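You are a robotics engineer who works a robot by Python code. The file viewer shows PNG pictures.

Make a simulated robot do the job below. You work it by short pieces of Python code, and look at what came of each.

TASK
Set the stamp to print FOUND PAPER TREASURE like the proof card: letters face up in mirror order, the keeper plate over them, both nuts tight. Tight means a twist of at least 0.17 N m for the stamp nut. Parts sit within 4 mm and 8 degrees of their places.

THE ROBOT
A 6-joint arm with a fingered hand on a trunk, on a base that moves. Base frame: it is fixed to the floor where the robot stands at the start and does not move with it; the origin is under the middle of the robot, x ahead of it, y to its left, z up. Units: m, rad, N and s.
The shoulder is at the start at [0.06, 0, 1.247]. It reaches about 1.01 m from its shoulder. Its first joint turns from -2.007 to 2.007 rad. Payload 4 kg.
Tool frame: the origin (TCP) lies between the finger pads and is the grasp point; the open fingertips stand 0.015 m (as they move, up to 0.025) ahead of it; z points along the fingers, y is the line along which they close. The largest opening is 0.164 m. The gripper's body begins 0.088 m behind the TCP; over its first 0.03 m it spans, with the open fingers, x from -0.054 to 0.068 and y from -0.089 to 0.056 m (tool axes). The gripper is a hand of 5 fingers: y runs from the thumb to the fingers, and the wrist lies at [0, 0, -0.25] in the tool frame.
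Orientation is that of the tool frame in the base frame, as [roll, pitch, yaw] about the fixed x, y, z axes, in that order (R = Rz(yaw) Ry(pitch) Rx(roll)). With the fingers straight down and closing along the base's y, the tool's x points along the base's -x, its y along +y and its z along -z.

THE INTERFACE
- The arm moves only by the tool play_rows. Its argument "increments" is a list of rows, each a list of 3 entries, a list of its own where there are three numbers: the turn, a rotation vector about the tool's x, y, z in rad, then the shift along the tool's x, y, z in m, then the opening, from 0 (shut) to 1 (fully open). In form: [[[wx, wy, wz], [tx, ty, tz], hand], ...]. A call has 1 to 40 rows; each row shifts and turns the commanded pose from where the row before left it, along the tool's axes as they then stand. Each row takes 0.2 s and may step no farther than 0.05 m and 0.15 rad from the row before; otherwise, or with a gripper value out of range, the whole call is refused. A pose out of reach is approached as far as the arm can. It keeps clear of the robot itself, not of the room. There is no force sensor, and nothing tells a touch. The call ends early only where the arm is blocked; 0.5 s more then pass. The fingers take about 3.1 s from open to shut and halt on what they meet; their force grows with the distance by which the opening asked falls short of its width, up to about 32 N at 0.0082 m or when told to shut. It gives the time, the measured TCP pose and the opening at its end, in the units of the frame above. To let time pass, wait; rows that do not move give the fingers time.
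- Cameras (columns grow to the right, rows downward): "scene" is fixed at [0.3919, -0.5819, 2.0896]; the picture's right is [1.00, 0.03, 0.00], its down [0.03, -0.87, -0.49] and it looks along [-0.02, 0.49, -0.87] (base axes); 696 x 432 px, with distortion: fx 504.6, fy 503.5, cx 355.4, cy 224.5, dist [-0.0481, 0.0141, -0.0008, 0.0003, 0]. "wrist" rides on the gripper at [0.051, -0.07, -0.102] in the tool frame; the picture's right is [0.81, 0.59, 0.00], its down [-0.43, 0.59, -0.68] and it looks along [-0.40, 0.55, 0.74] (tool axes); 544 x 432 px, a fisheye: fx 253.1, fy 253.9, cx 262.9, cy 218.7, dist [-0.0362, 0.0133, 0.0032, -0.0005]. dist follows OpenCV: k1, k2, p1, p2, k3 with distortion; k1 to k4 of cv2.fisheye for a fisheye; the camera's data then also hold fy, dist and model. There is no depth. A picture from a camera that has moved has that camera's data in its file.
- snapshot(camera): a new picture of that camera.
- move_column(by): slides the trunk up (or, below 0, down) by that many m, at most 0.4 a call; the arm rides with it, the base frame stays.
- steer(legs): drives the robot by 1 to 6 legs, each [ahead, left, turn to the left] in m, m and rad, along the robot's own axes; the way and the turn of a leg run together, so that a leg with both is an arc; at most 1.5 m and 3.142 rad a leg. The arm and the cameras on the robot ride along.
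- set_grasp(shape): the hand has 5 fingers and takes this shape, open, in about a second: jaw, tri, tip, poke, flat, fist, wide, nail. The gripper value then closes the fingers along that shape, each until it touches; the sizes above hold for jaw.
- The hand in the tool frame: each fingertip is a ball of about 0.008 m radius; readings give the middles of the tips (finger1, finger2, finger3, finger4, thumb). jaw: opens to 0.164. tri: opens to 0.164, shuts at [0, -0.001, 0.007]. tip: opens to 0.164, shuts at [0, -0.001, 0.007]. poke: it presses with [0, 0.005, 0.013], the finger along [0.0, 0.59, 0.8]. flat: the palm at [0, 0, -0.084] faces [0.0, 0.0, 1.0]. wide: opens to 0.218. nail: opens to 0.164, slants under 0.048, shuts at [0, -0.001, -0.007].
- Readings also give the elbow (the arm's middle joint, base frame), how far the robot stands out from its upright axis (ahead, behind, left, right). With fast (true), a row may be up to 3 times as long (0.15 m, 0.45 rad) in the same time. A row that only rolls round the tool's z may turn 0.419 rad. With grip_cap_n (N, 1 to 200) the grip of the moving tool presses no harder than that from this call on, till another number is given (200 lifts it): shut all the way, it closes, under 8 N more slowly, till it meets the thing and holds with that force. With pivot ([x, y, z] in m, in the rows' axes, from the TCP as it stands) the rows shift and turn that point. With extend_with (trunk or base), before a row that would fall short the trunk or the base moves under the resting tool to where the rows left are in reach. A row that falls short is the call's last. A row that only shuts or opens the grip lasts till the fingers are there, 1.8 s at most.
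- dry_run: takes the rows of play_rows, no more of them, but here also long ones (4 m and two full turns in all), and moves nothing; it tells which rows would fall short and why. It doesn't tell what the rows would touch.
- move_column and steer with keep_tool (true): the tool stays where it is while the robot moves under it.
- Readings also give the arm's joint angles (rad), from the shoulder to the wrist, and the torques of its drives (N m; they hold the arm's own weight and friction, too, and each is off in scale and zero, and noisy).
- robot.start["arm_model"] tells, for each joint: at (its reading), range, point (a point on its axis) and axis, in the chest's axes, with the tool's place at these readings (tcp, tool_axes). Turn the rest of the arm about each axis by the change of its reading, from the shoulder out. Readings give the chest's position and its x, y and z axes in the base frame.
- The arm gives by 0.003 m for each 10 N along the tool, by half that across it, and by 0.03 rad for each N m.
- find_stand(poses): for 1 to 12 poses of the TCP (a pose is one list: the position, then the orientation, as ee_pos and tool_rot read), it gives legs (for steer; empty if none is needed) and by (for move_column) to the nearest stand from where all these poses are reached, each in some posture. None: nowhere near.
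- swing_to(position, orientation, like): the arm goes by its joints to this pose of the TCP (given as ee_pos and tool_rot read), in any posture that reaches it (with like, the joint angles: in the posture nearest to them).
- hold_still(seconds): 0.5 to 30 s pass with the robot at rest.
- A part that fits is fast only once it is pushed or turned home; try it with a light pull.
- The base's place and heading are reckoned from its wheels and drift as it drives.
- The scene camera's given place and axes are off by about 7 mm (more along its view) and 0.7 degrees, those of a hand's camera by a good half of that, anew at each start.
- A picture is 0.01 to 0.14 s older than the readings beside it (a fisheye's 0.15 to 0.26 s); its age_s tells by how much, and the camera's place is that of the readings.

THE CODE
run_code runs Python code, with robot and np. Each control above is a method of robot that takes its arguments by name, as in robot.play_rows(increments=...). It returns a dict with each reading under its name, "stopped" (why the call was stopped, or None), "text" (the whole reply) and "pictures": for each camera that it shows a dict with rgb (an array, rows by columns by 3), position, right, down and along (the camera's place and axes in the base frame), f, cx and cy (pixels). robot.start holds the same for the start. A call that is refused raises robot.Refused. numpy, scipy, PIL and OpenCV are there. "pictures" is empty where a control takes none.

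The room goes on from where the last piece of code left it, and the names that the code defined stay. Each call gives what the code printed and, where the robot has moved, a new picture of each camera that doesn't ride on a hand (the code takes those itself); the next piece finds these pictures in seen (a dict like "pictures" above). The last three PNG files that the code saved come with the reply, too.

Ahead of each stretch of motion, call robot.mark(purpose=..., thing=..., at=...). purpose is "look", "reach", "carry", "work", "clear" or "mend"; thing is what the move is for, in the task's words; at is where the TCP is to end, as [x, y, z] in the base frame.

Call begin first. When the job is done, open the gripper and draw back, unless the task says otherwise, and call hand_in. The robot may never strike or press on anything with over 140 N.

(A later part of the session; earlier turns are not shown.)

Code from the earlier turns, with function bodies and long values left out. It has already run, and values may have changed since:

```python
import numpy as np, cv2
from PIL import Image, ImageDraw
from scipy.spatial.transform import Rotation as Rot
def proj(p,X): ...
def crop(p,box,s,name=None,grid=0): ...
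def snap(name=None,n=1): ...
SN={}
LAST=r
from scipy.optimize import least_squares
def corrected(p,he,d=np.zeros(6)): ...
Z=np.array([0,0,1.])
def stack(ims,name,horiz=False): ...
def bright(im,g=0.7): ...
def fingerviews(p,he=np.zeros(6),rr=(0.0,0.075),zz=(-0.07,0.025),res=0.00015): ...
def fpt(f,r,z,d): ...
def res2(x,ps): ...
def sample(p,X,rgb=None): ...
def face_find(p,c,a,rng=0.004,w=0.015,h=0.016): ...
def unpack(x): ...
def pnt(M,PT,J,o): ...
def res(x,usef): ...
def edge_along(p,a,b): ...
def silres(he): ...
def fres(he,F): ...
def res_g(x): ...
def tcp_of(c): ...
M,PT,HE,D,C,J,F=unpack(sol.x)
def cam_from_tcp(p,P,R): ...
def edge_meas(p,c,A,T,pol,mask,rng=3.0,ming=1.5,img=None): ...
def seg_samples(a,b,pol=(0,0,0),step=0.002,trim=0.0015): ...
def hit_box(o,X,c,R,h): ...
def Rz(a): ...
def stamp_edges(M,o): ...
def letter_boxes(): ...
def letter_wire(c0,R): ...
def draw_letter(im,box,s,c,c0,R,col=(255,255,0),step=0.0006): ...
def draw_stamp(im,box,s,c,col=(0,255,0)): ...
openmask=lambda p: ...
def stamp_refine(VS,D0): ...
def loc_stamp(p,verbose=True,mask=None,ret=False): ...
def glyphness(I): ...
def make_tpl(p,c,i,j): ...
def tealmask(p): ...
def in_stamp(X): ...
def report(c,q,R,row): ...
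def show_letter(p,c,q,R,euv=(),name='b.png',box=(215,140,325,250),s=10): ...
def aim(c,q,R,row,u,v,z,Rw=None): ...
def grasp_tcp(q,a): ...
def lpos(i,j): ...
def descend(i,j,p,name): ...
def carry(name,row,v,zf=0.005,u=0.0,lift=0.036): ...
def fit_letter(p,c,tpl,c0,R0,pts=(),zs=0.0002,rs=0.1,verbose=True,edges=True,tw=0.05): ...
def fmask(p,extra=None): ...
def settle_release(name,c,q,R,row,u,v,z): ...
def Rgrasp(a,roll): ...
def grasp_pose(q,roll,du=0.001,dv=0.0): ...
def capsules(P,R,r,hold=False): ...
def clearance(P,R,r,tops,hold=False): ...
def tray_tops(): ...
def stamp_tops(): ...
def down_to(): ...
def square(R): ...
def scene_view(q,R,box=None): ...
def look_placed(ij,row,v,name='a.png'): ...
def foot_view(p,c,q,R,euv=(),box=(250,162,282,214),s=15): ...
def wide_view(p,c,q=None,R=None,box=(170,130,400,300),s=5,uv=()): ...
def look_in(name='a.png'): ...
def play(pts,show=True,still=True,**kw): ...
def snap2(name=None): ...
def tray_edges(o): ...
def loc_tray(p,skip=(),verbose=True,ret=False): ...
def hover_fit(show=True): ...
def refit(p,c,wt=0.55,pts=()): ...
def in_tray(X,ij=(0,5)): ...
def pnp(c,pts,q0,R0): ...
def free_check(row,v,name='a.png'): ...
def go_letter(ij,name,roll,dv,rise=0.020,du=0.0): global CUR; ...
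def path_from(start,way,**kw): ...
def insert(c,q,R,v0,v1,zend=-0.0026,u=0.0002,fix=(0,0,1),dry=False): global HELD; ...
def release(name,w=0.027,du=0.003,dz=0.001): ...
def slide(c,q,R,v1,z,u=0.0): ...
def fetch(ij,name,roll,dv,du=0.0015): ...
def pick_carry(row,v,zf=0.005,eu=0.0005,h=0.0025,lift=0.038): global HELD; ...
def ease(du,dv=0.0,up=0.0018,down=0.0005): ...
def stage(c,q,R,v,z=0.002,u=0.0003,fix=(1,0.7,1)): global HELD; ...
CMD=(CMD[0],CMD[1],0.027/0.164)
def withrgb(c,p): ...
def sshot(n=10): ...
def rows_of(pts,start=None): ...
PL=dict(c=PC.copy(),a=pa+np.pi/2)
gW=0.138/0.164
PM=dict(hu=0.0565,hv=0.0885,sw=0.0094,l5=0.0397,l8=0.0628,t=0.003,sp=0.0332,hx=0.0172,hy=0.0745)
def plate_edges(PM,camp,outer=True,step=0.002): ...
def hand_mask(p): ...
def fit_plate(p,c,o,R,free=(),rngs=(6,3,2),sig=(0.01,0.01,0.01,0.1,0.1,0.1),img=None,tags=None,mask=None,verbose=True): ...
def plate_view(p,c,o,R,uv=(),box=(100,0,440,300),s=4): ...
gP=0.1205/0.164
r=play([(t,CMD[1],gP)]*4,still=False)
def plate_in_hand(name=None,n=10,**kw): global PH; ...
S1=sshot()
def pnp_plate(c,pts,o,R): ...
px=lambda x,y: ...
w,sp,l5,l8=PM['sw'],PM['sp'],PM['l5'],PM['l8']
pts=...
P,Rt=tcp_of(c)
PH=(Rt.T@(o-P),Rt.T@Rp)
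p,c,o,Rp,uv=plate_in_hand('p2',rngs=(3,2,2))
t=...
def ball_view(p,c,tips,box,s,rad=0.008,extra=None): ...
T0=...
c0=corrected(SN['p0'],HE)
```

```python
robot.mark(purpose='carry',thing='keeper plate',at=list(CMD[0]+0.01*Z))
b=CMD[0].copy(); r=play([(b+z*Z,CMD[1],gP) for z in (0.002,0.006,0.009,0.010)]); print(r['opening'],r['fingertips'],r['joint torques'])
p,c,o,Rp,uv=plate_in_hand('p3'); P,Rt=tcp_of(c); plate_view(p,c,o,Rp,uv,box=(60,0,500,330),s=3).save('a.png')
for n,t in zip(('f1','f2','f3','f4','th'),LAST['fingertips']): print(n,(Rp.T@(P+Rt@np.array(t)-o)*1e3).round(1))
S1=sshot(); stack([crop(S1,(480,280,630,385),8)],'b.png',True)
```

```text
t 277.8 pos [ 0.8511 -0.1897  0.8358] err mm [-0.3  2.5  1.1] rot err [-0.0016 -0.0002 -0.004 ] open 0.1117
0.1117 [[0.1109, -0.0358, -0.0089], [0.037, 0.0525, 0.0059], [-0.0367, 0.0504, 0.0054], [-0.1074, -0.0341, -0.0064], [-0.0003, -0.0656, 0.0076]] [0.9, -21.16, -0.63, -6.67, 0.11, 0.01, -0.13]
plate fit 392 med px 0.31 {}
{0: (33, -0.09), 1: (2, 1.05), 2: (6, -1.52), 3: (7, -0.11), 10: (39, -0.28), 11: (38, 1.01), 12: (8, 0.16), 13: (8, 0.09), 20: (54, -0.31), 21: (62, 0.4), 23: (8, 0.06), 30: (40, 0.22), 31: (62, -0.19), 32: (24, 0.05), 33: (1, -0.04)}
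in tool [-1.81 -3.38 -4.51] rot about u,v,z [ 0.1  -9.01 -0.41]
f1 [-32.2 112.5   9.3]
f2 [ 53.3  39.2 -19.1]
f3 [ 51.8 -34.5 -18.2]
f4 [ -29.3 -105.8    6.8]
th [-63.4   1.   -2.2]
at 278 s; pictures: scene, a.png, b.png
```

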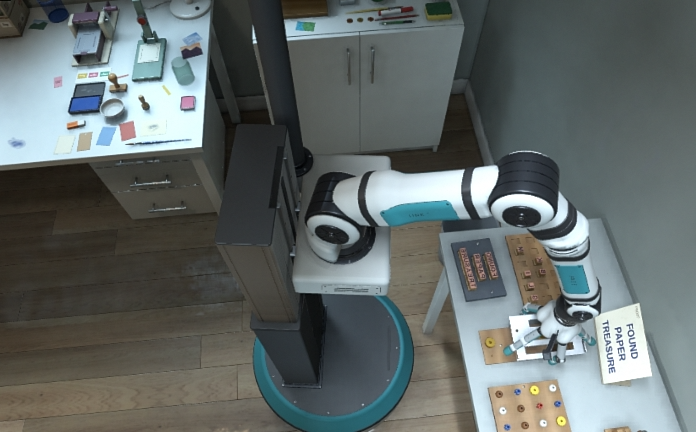

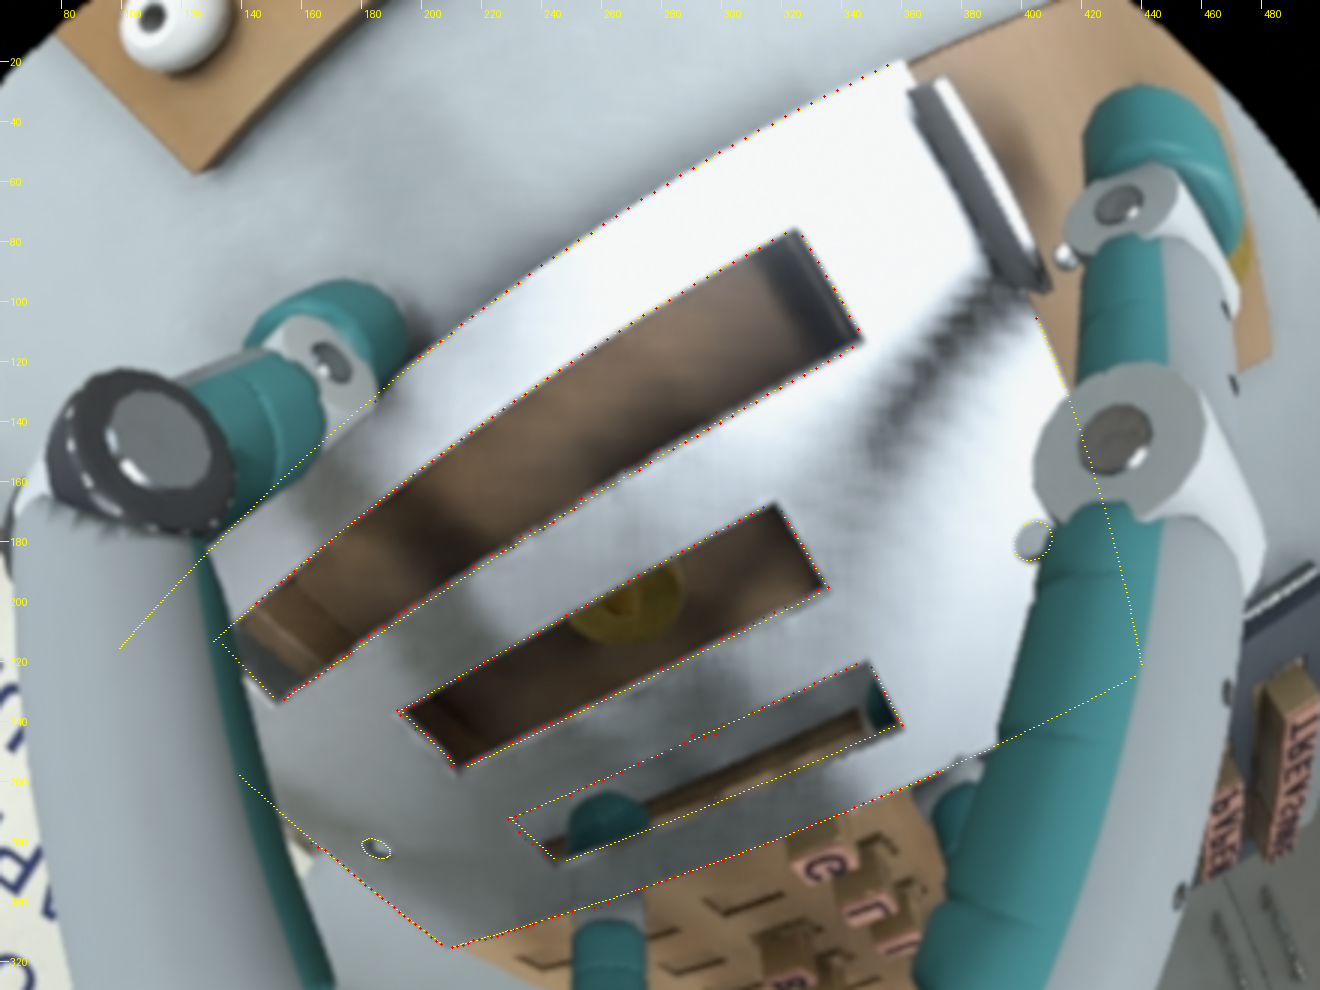

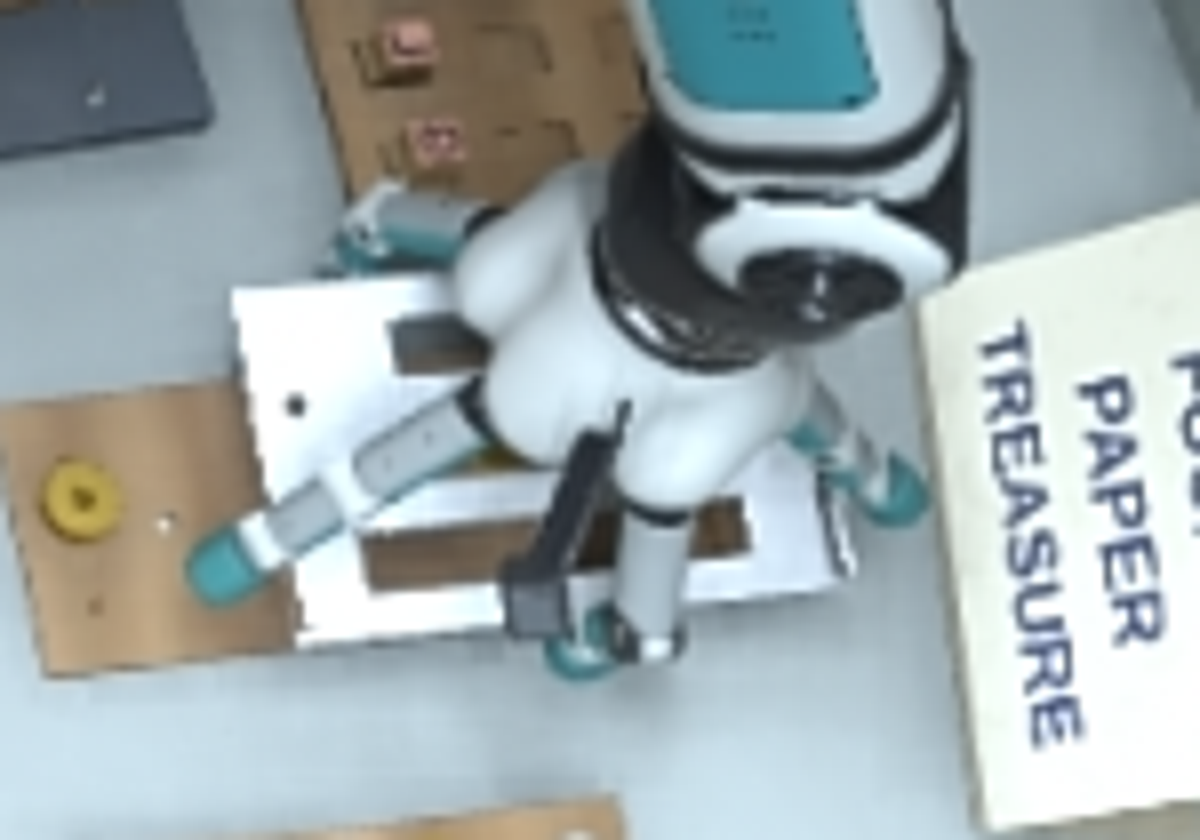

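```python
gP=0.1055/0.164
b=CMD[0].copy(); r=play([(b+z*Z,CMD[1],gP) for z in (0.0005,0.001,0.0015,0.002,0.002)]); print(r['opening'],r['fingertips'],r['joint torques'])
p,c,o,Rp,uv=plate_in_hand('p4'); P,Rt=tcp_of(c); plate_view(p,c,o,Rp,uv,box=(60,0,500,330),s=3).save('a.png')
for n,t in zip(('f1','f2','f3','f4','th'),LAST['fingertips']): print(n,(Rp.T@(P+Rt@np.array(t)-o)*1e3).round(1))
```

```text
t 279.7 pos [ 0.851  -0.1906  0.8371] err mm [-0.4  1.6  0.4] rot err [-0.0016 -0.0002 -0.004 ] open 0.104
0.104 [[0.1101, -0.0358, -0.0085], [0.0357, 0.0488, 0.0066], [-0.0348, 0.0492, 0.0057], [-0.1087, -0.0348, -0.0067], [-0.0001, -0.0599, 0.0061]] [1.0, -21.09, -0.22, -6.36, 0.06, 0.01, -0.23]
plate fit 156 med px 0.57 {}
{0: (10, 0.84), 1: (22, 0.32), 2: (1, -1.57), 10: (26, -0.1), 11: (5, 0.93), 13: (7, -0.04), 20: (4, 1.16), 21: (15, -0.42), 30: (27, 0.01), 31: (26, -0.98), 32: (13, 0.19)}
in tool [-2.09 -1.93 -3.97] rot about u,v,z [-1.39 -3.7  -0.15]
f1 [-33.7 111.9   9.4]
f2 [ 49.9  38.2 -12.9]
f3 [ 50.5 -32.3 -13.7]
f4 [ -32.4 -106.8    2.2]
th [-58.5   2.   -6.3]
at 280 s; pictures: scene, a.png
```

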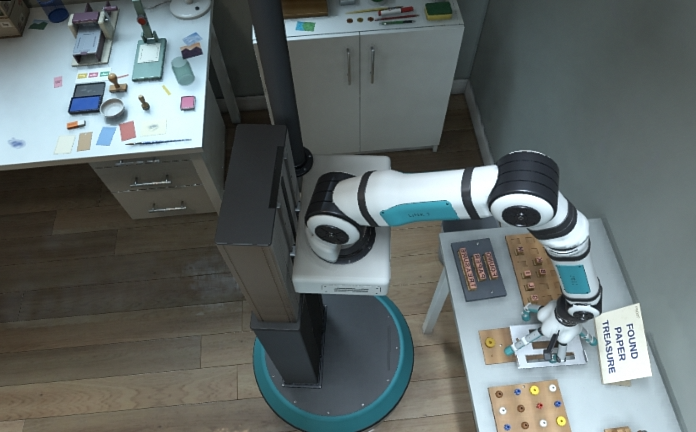

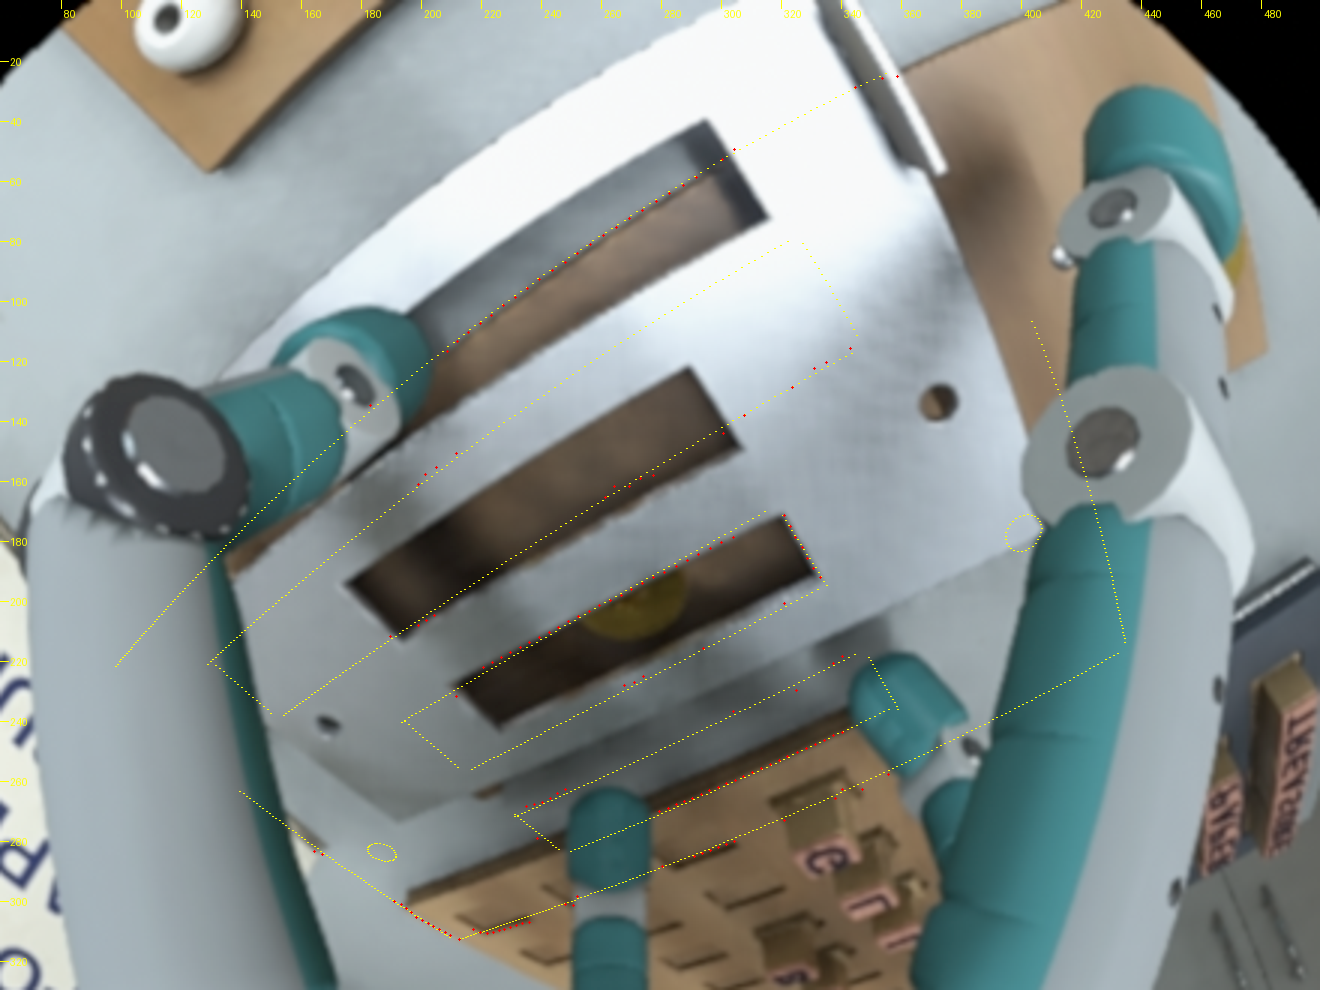

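```python
pts=[((-sp-w,l8,0),px(707,119)),((-w,l5,0),px(690,366)),((-w,-l5,0),px(343,583)),((sp-w,l5,0),px(783,513)),((sp-w,-l5,0),px(450,684)),((w,l5,-0.003),px(745,450)),((w,-l5,-0.003),px(402,641)),((PM['hu'],-PM['hv'],0),px(398,822))]
o,Rp=pnp_plate(c,pts,o,Rp); PH=(Rt.T@(o-P),Rt.T@Rp)
p,c,o,Rp,uv=plate_in_hand('p4',rngs=(3,2,2)); plate_view(p,c,o,Rp,uv,box=(60,0,500,330),s=3).save('a.png'); print(o,np.degrees(Rot.from_matrix(Rz(PL['a']).T@Rp).as_rotvec()))
for n,t in zip(('f1','f2','f3','f4','th'),LAST['fingertips']): print(n,(Rp.T@(P+Rt@np.array(t)-o)*1e3).round(1))
S1=sshot(); stack([crop(S1,(470,280,640,410),8)],'b.png',True)
stack([bright(crop(SN['p1'],(330,0,440,120),8,None,10),0.9),bright(crop(SN['k1'],(50,215,110,265),12,None,10),0.8)],'c.png',True)
```

```text
res [ 0.1  0.3  0.1  0.  -0.8  0.7 -0.1  0.5 -1.4  0.6  0.  -0.7  1.5 -1.6
  0.6  0.3]
plate fit 434 med px 0.3 {}
{0: (39, -0.3), 1: (36, 0.4), 2: (8, -0.79), 3: (8, -0.1), 10: (39, 0.0), 11: (39, 0.7), 12: (8, -0.49), 13: (8, 0.0), 20: (28, -0.2), 21: (59, 0.4), 23: (8, -0.5), 30: (31, -0.2), 31: (80, -0.2), 32: (20, 0.46), 33: (23, 0.4)}
in tool [ -3.7  -22.33  16.55] rot about u,v,z [-0.04  0.52 -2.35]
[ 0.85767568 -0.21209419  0.82165899] [-0.06908066  0.66135786 -2.49525511]
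f1 [-18.3 113.1  25. ]
f2 [69.4 42.3 10.6]
f3 [ 72.6 -28.2  11.5]
f4 [  -8.4 -105.4   23.1]
th [-37.8   2.   10.1]
at 280 s; pictures: a.png, b.png, c.png
```

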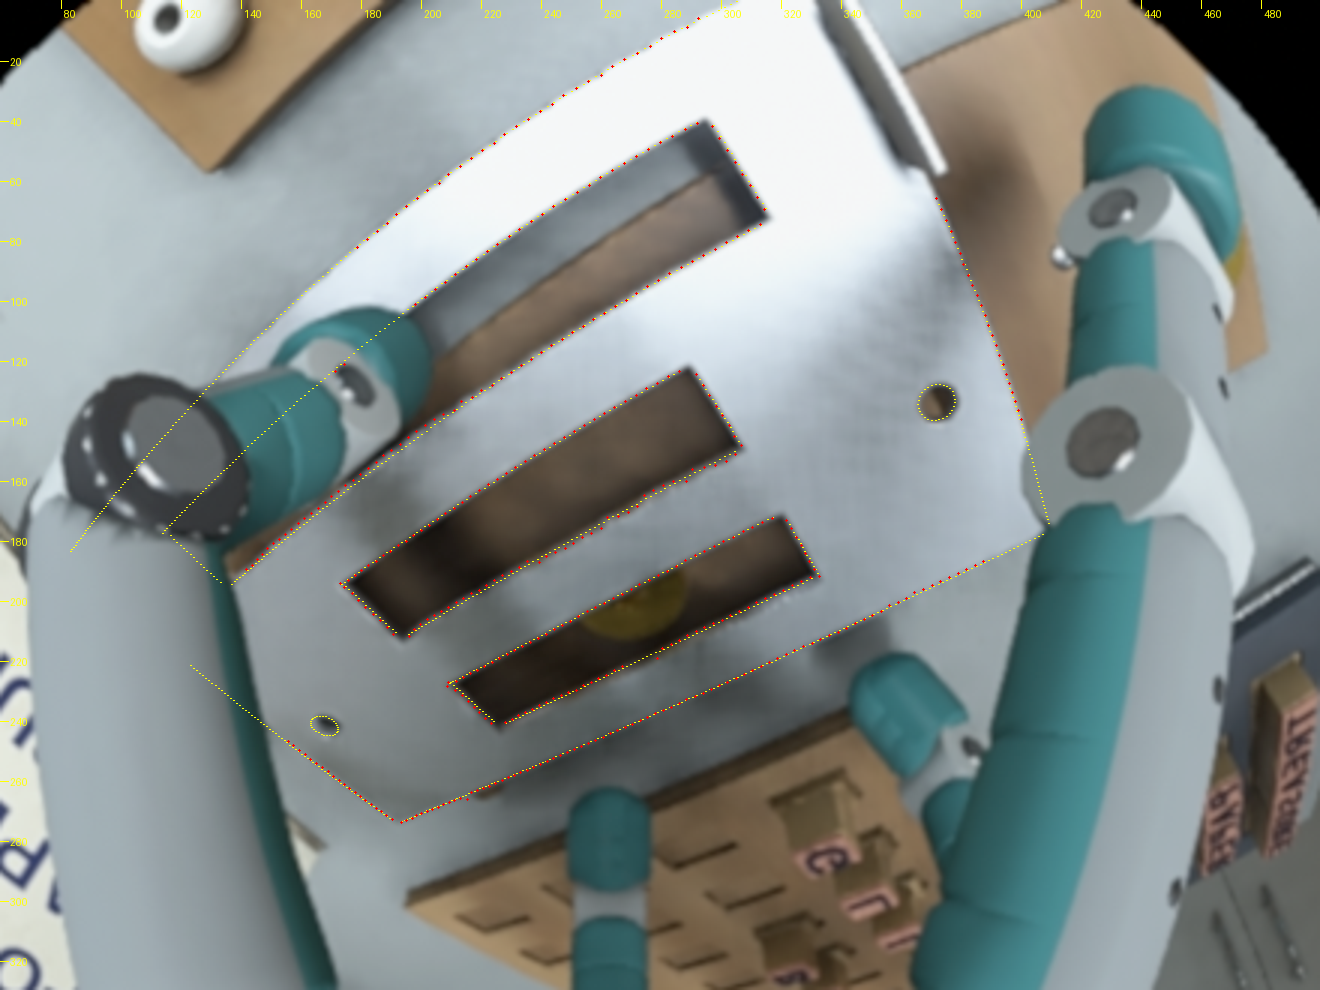

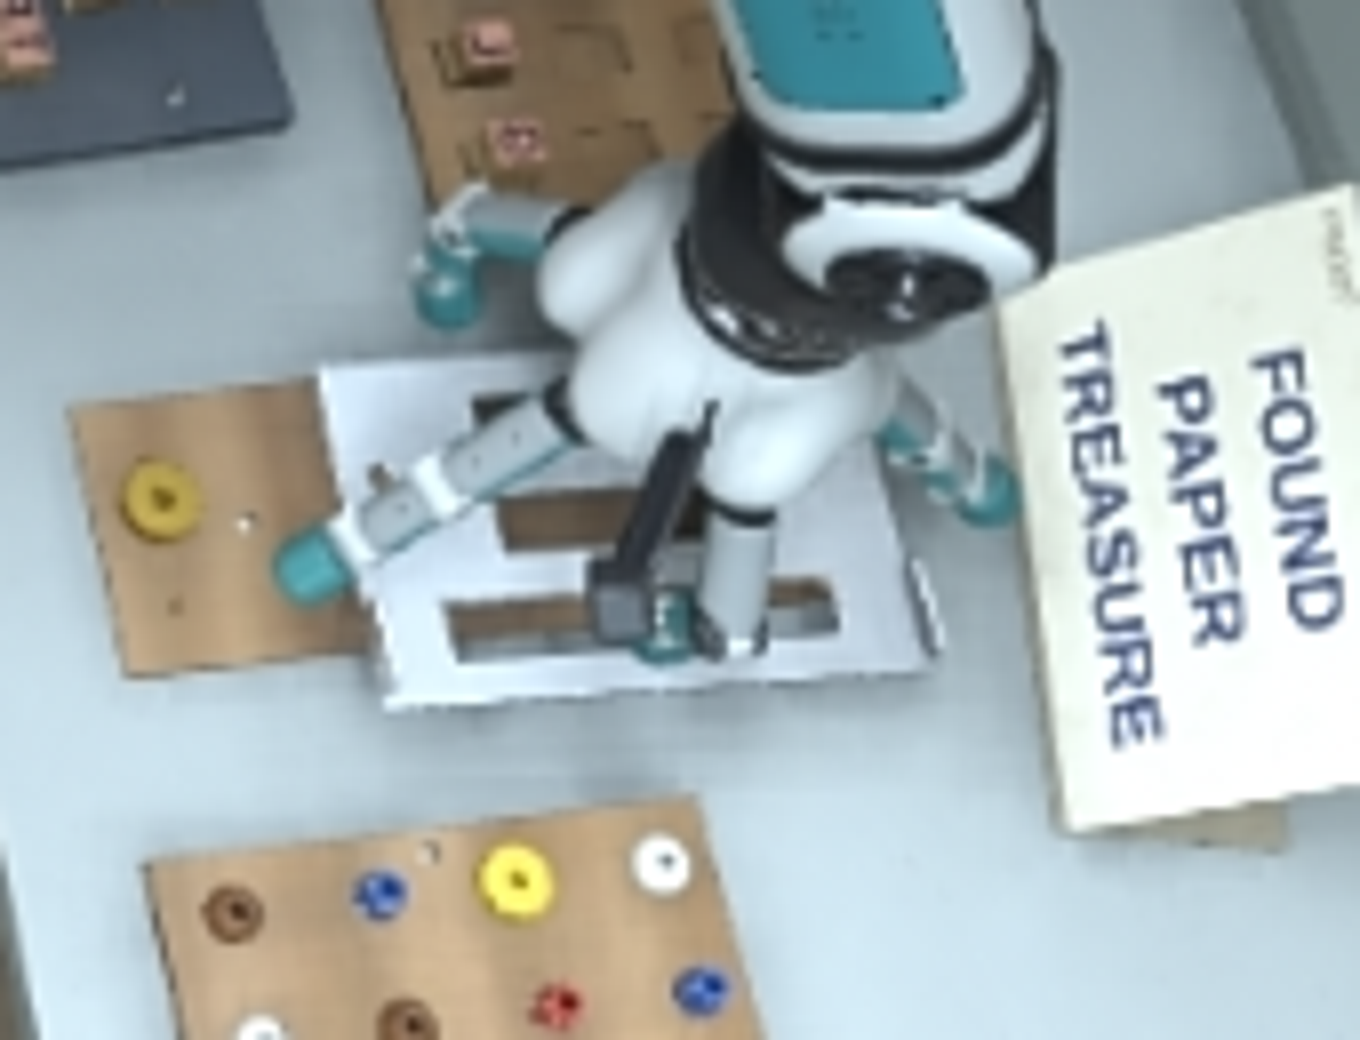

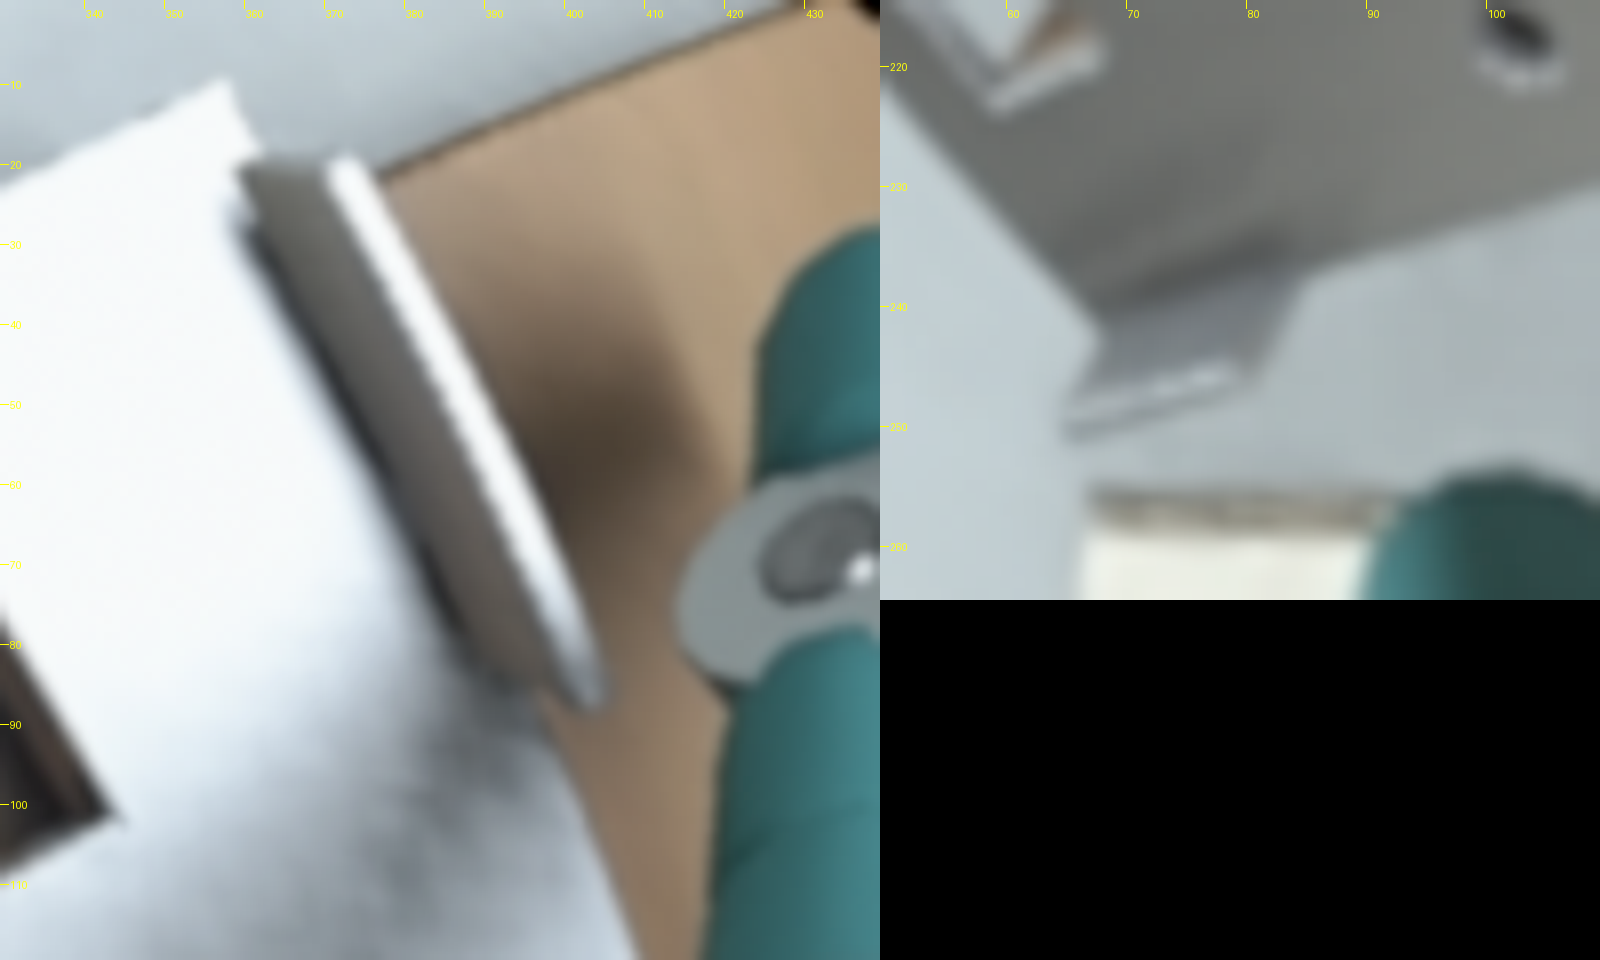

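```python
FL=np.array([[0,1,0],[1,0,0],[0,0,-1.]])
yaw=np.arctan2(Rp[1,0],Rp[0,0])-np.arctan2(Rt[1,1],Rt[0,1]); dR=Rz(yaw); R1=dR@CMD[1]
Pn=o-dR@Rt@np.array([0,-0.0068,-0.002]); tgt=CMD[0]+Pn-P; print(np.degrees(yaw),(Pn-P)*1e3)
robot.mark(purpose='mend',thing='keeper plate',at=list(tgt))
b=CMD[0].copy(); Rh=Rz(yaw/2)@CMD[1]; top=np.r_[tgt[:2],b[2]+0.002]
r=play([(b+[0,0,0.003],CMD[1],gW),(0.5*(b+top)+[0,0,0.003],Rh,gW),(top+[0,0,0.001],R1,gW),(top,R1,gW)]); print(r['opening'],r['fingertips'])
PH=(np.array([0,-0.0068,-0.002+top[2]-tgt[2]]),FL.copy())
p,c,o,Rp,uv=plate_in_hand('p5'); P,Rt=tcp_of(c); plate_view(p,c,o,Rp,uv,box=(60,0,500,330),s=3).save('a.png')
for n,t in zip(('f1','f2','f3','f4','th'),LAST['fingertips']): print(n,(Rp.T@(P+Rt@np.array(t)-o)*1e3).round(1))
```

```text
-2.34681465200692 [  6.07447875 -14.88961355 -18.50717985]
t 281.1 pos [ 0.8568 -0.2063  0.8398] err mm [-0.7  0.8  1.1] rot err [ 0.0035  0.0013 -0.0021] open 0.137
0.137 [[0.1127, -0.0358, -0.0096], [0.045, 0.0624, 0.0074], [-0.0451, 0.0612, 0.0064], [-0.1135, -0.0362, -0.0111], [0.0, -0.0773, 0.0074]]
plate fit 486 med px 0.3 {}
{0: (39, -0.4), 1: (39, 0.29), 2: (8, -0.85), 3: (8, -0.1), 10: (39, -0.0), 11: (39, 0.8), 12: (8, -0.6), 13: (8, 0.1), 20: (59, 0.1), 21: (62, -0.05), 22: (6, -0.4), 23: (8, -0.2), 30: (59, -0.1), 31: (60, -0.21), 32: (31, 0.2), 33: (13, 0.31)}
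in tool [-0.07 -7.16 17.65] rot about u,v,z [-0.06  0.84 -0.03]
f1 [-29.1 112.7  26.9]
f2 [69.4 45.1 11.3]
f3 [ 68.2 -45.   12.2]
f4 [ -29.4 -113.5   28.2]
th [-70.3   0.    9.2]
at 281 s; pictures: scene, a.png
```

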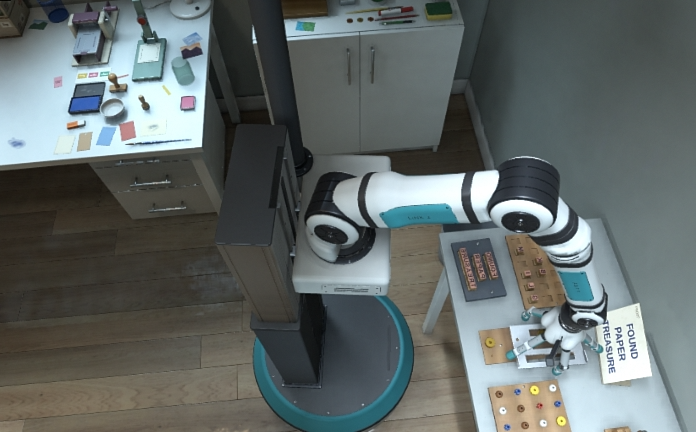

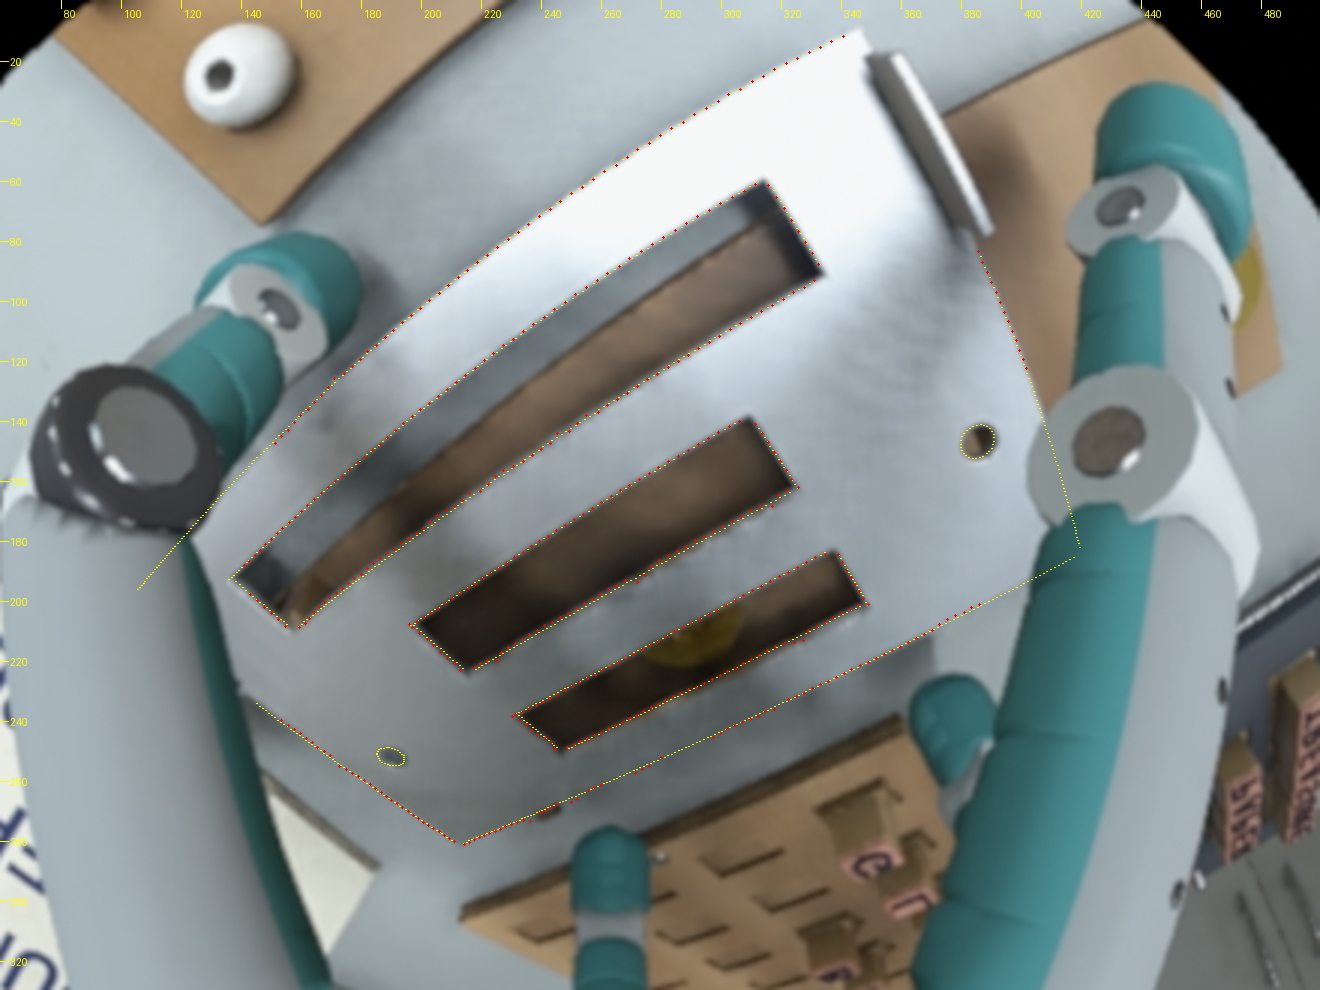

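```python
dR=Rot.from_rotvec(-np.radians(1.2)*Rp[:,1]).as_matrix(); R1=dR@CMD[1]
Pn=o-dR@Rt@np.array([0,-0.0064,-0.0011]); mv=Pn-P; print(mv*1e3)
robot.mark(purpose='mend',thing='keeper plate',at=list(CMD[0]+mv)); b=CMD[0].copy()
r=play([(b+np.r_[mv[:2]*min(1,2*s),mv[2]*s],R1,gW) for s in (0.3,0.68,0.92,1.0)]); print(r['joint torques'])
PH=(np.array([0,-0.0064,-0.0011]),(dR@Rt).T@Rp)
def pstate(name):
    p,c,o,Rp,uv=plate_in_hand(name); P,Rt=tcp_of(c); plate_view(p,c,o,Rp,uv,box=(60,0,500,330),s=3).save('a.png')
    print(' '.join(n+str((Rp.T@(P+Rt@np.array(t)-o)*1e3).round(1)) for n,t in zip(('f1','f2','f3','f4','th'),LAST['fingertips']))); return p,c,o,Rp,P,Rt
p,c,o,Rp,P,Rt=pstate('p6')
```

```text
[  0.14717086  -0.65781175 -18.62104927]
t 282.3 pos [ 0.8567 -0.2067  0.8206] err mm [-0.9  1.1  0.5] rot err [ 0.0005  0.0011 -0.0001] open 0.1375
[0.99, -21.52, -0.19, -6.22, 0.01, 0.02, -0.14]
plate fit 435 med px 0.37 {}
{0: (39, -0.53), 1: (39, 0.26), 2: (7, -1.41), 3: (8, 0.12), 10: (39, -0.3), 11: (39, 0.78), 12: (8, -1.49), 13: (8, 0.13), 20: (52, 0.01), 21: (62, 0.78), 23: (8, -0.01), 30: (55, -0.12), 31: (43, -0.23), 32: (25, 0.27), 33: (3, 1.16)}
in tool [-0.83 -7.03  0.17] rot about u,v,z [-0.02  1.39 -0.15]
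f1[-29.3 113.4   9.1] f2[69.5 46.  -5.5] f3[ 68.5 -44.1  -4.6] f4[ -28.2 -111.     9.7] th[-70.1   0.6  -8.9]
at 282 s; pictures: scene, a.png
```

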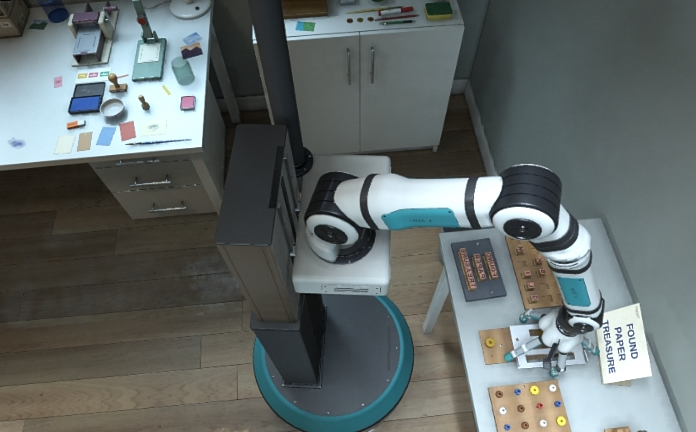

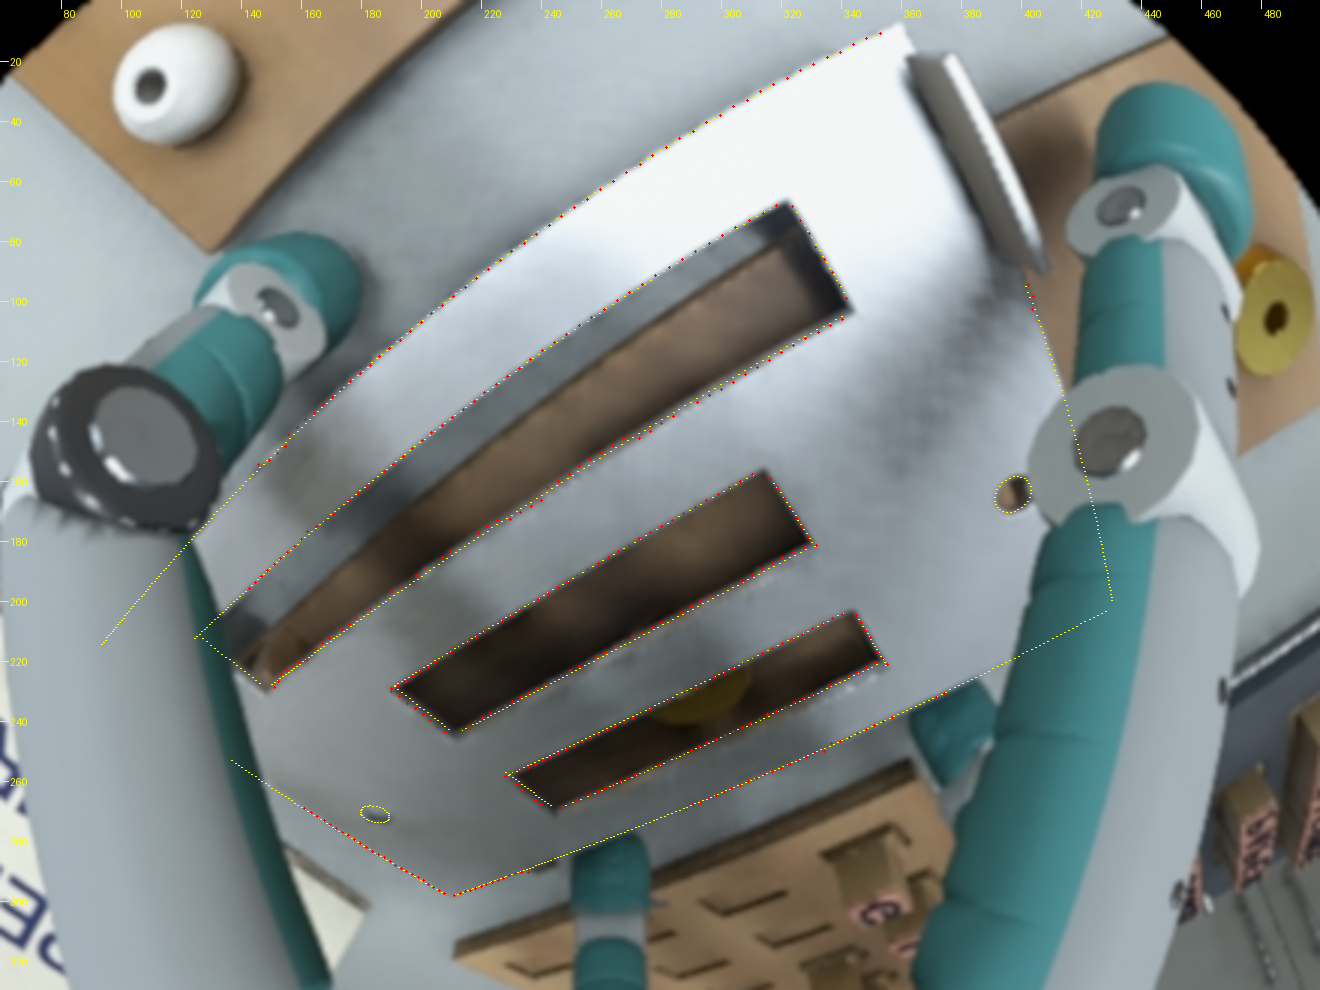

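```python
gP=0.095/0.164
r=play([(CMD[0],CMD[1],gP)]*4,still=False,grip_cap_n=6); print(r['opening'],r['fingertips'],r['joint torques'])
def refind(name):
    global PH
    p=snap(None,6); c=corrected(p,HE); P,Rt=tcp_of(c); mask=hand_mask(p); g=cv2.GaussianBlur(p['rgb'].mean(-1).astype(np.float32),(0,0),1.0)
    gy,gx=np.gradient(g); best=[]
    for tl in np.radians(np.arange(-12,6.1,0.75)):
        R_=PH[1]@Rot.from_rotvec([0,tl,0]).as_matrix(); A,T,N,tg=plate_edges(PM,(Rt@R_).T@(c['position']-P-Rt@PH[0]),step=0.004)
        for dy in np.arange(-0.008,0.0081,0.001):
            for dz in np.arange(-0.014,0.0061,0.001):
                o_=PH[0]+[0,dy,dz]; uv=proj(c,P+(o_+A@R_.T)@Rt.T); ij=uv.round().astype(int); ok=(ij[:,0]>=0)&(ij[:,0]<544)&(ij[:,1]>=0)&(ij[:,1]<432); ij=ij[ok]; ij=ij[~mask[ij[:,1],ij[:,0]]]
                best.append((np.sqrt(np.hypot(gx,gy)[ij[:,1],ij[:,0]]).sum() if 0 else np.sqrt(np.hypot(gx[ij[:,1],ij[:,0]],gy[ij[:,1],ij[:,0]])).sum(),o_,R_))
    b=max(best,key=lambda x:x[0]); PH=(b[1],b[2]); return pstate(name)
p,c,o,Rp,P,Rt=refind('p7')
```

```text
t 284.2 pos [ 0.8571 -0.206   0.8221] err mm [-0.5  1.8  2. ] rot err [-0.0028  0.0048 -0.0021] open 0.1144
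0.1144 [[0.1028, -0.0334, -0.0031], [0.0373, 0.0523, 0.007], [-0.0377, 0.0521, 0.006], [-0.0999, -0.0314, -0.0013], [-0.0002, -0.069, 0.0065]] [0.52, -20.66, 0.22, -6.65, 0.07, 0.0, -0.09]
plate fit 418 med px 0.31 {}
{0: (39, -0.59), 1: (37, 0.21), 2: (7, -1.19), 3: (8, -0.03), 10: (39, -0.3), 11: (39, 0.8), 12: (8, -1.49), 13: (8, 0.12), 20: (52, -0.01), 21: (61, 0.79), 23: (8, 0.0), 30: (39, -0.11), 31: (48, -0.2), 32: (25, 0.2)}
in tool [-1.13 -6.93 -0.47] rot about u,v,z [-0.23  0.14  0.1 ]
f1[-26.3 104.    3. ] f2[59.3 38.3 -7.2] f3[ 59.  -36.7  -6.5] f4[-24.7 -98.7   0.4] th[-62.1   1.1  -7.1]
at 284 s; pictures: scene, a.png
```

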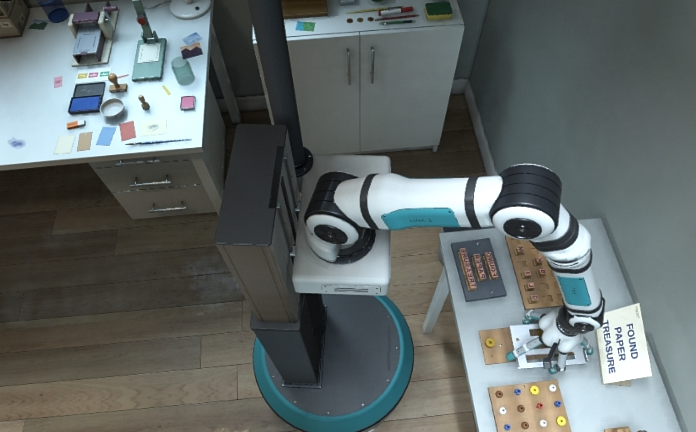

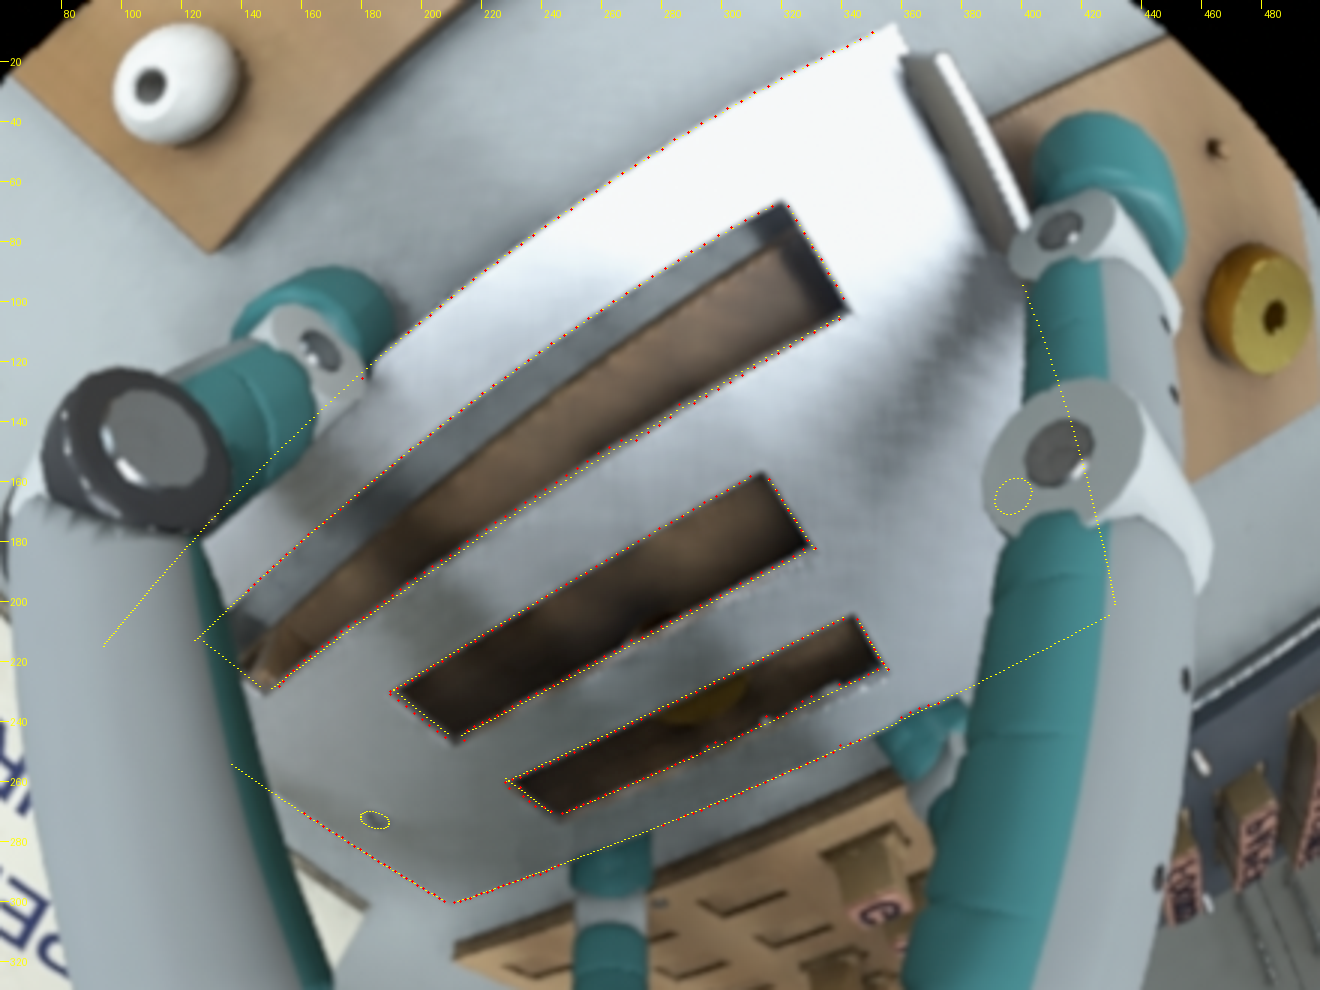

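```python
robot.mark(purpose='carry',thing='keeper plate',at=list(CMD[0]+0.01*Z))
b=CMD[0].copy(); r=play([(b+z*Z,CMD[1],gP) for z in (0.002,0.005,0.008,0.010,0.011)]); print(r['opening'],r['fingertips'],r['joint torques'])
p,c,o,Rp,P,Rt=refind('p8')
```

```text
t 285.6 pos [ 0.858  -0.2072  0.8311] err mm [0.4 0.6 0. ] rot err [-0.0004  0.001  -0.0031] open 0.1142
0.1142 [[0.1029, -0.0329, -0.0022], [0.0389, 0.0519, 0.0068], [-0.0375, 0.0518, 0.0061], [-0.0986, -0.0323, 0.0002], [0.0002, -0.0693, 0.0071]] [1.11, -21.89, -0.37, -7.42, 0.09, 0.05, -0.09]
plate fit 399 med px 0.32 {}
{0: (39, -0.54), 1: (28, 0.07), 2: (8, 0.51), 3: (8, -0.02), 10: (39, -0.44), 11: (39, 0.69), 12: (8, -1.58), 13: (8, -0.06), 20: (50, -0.1), 21: (62, 0.95), 23: (8, -0.02), 30: (39, -0.06), 31: (37, -0.15), 32: (25, 0.03), 33: (1, -1.58)}
in tool [-0.39 -7.57 -0.03] rot about u,v,z [-0.43 -0.61  0.72]
f1[-24.  103.6   3.2] f2[59.9 38.6 -7.2] f3[ 58.8 -37.8  -7. ] f4[-26.  -97.9  -0.7] th[-61.8   1.4  -6.5]
at 286 s; pictures: scene, a.png
```

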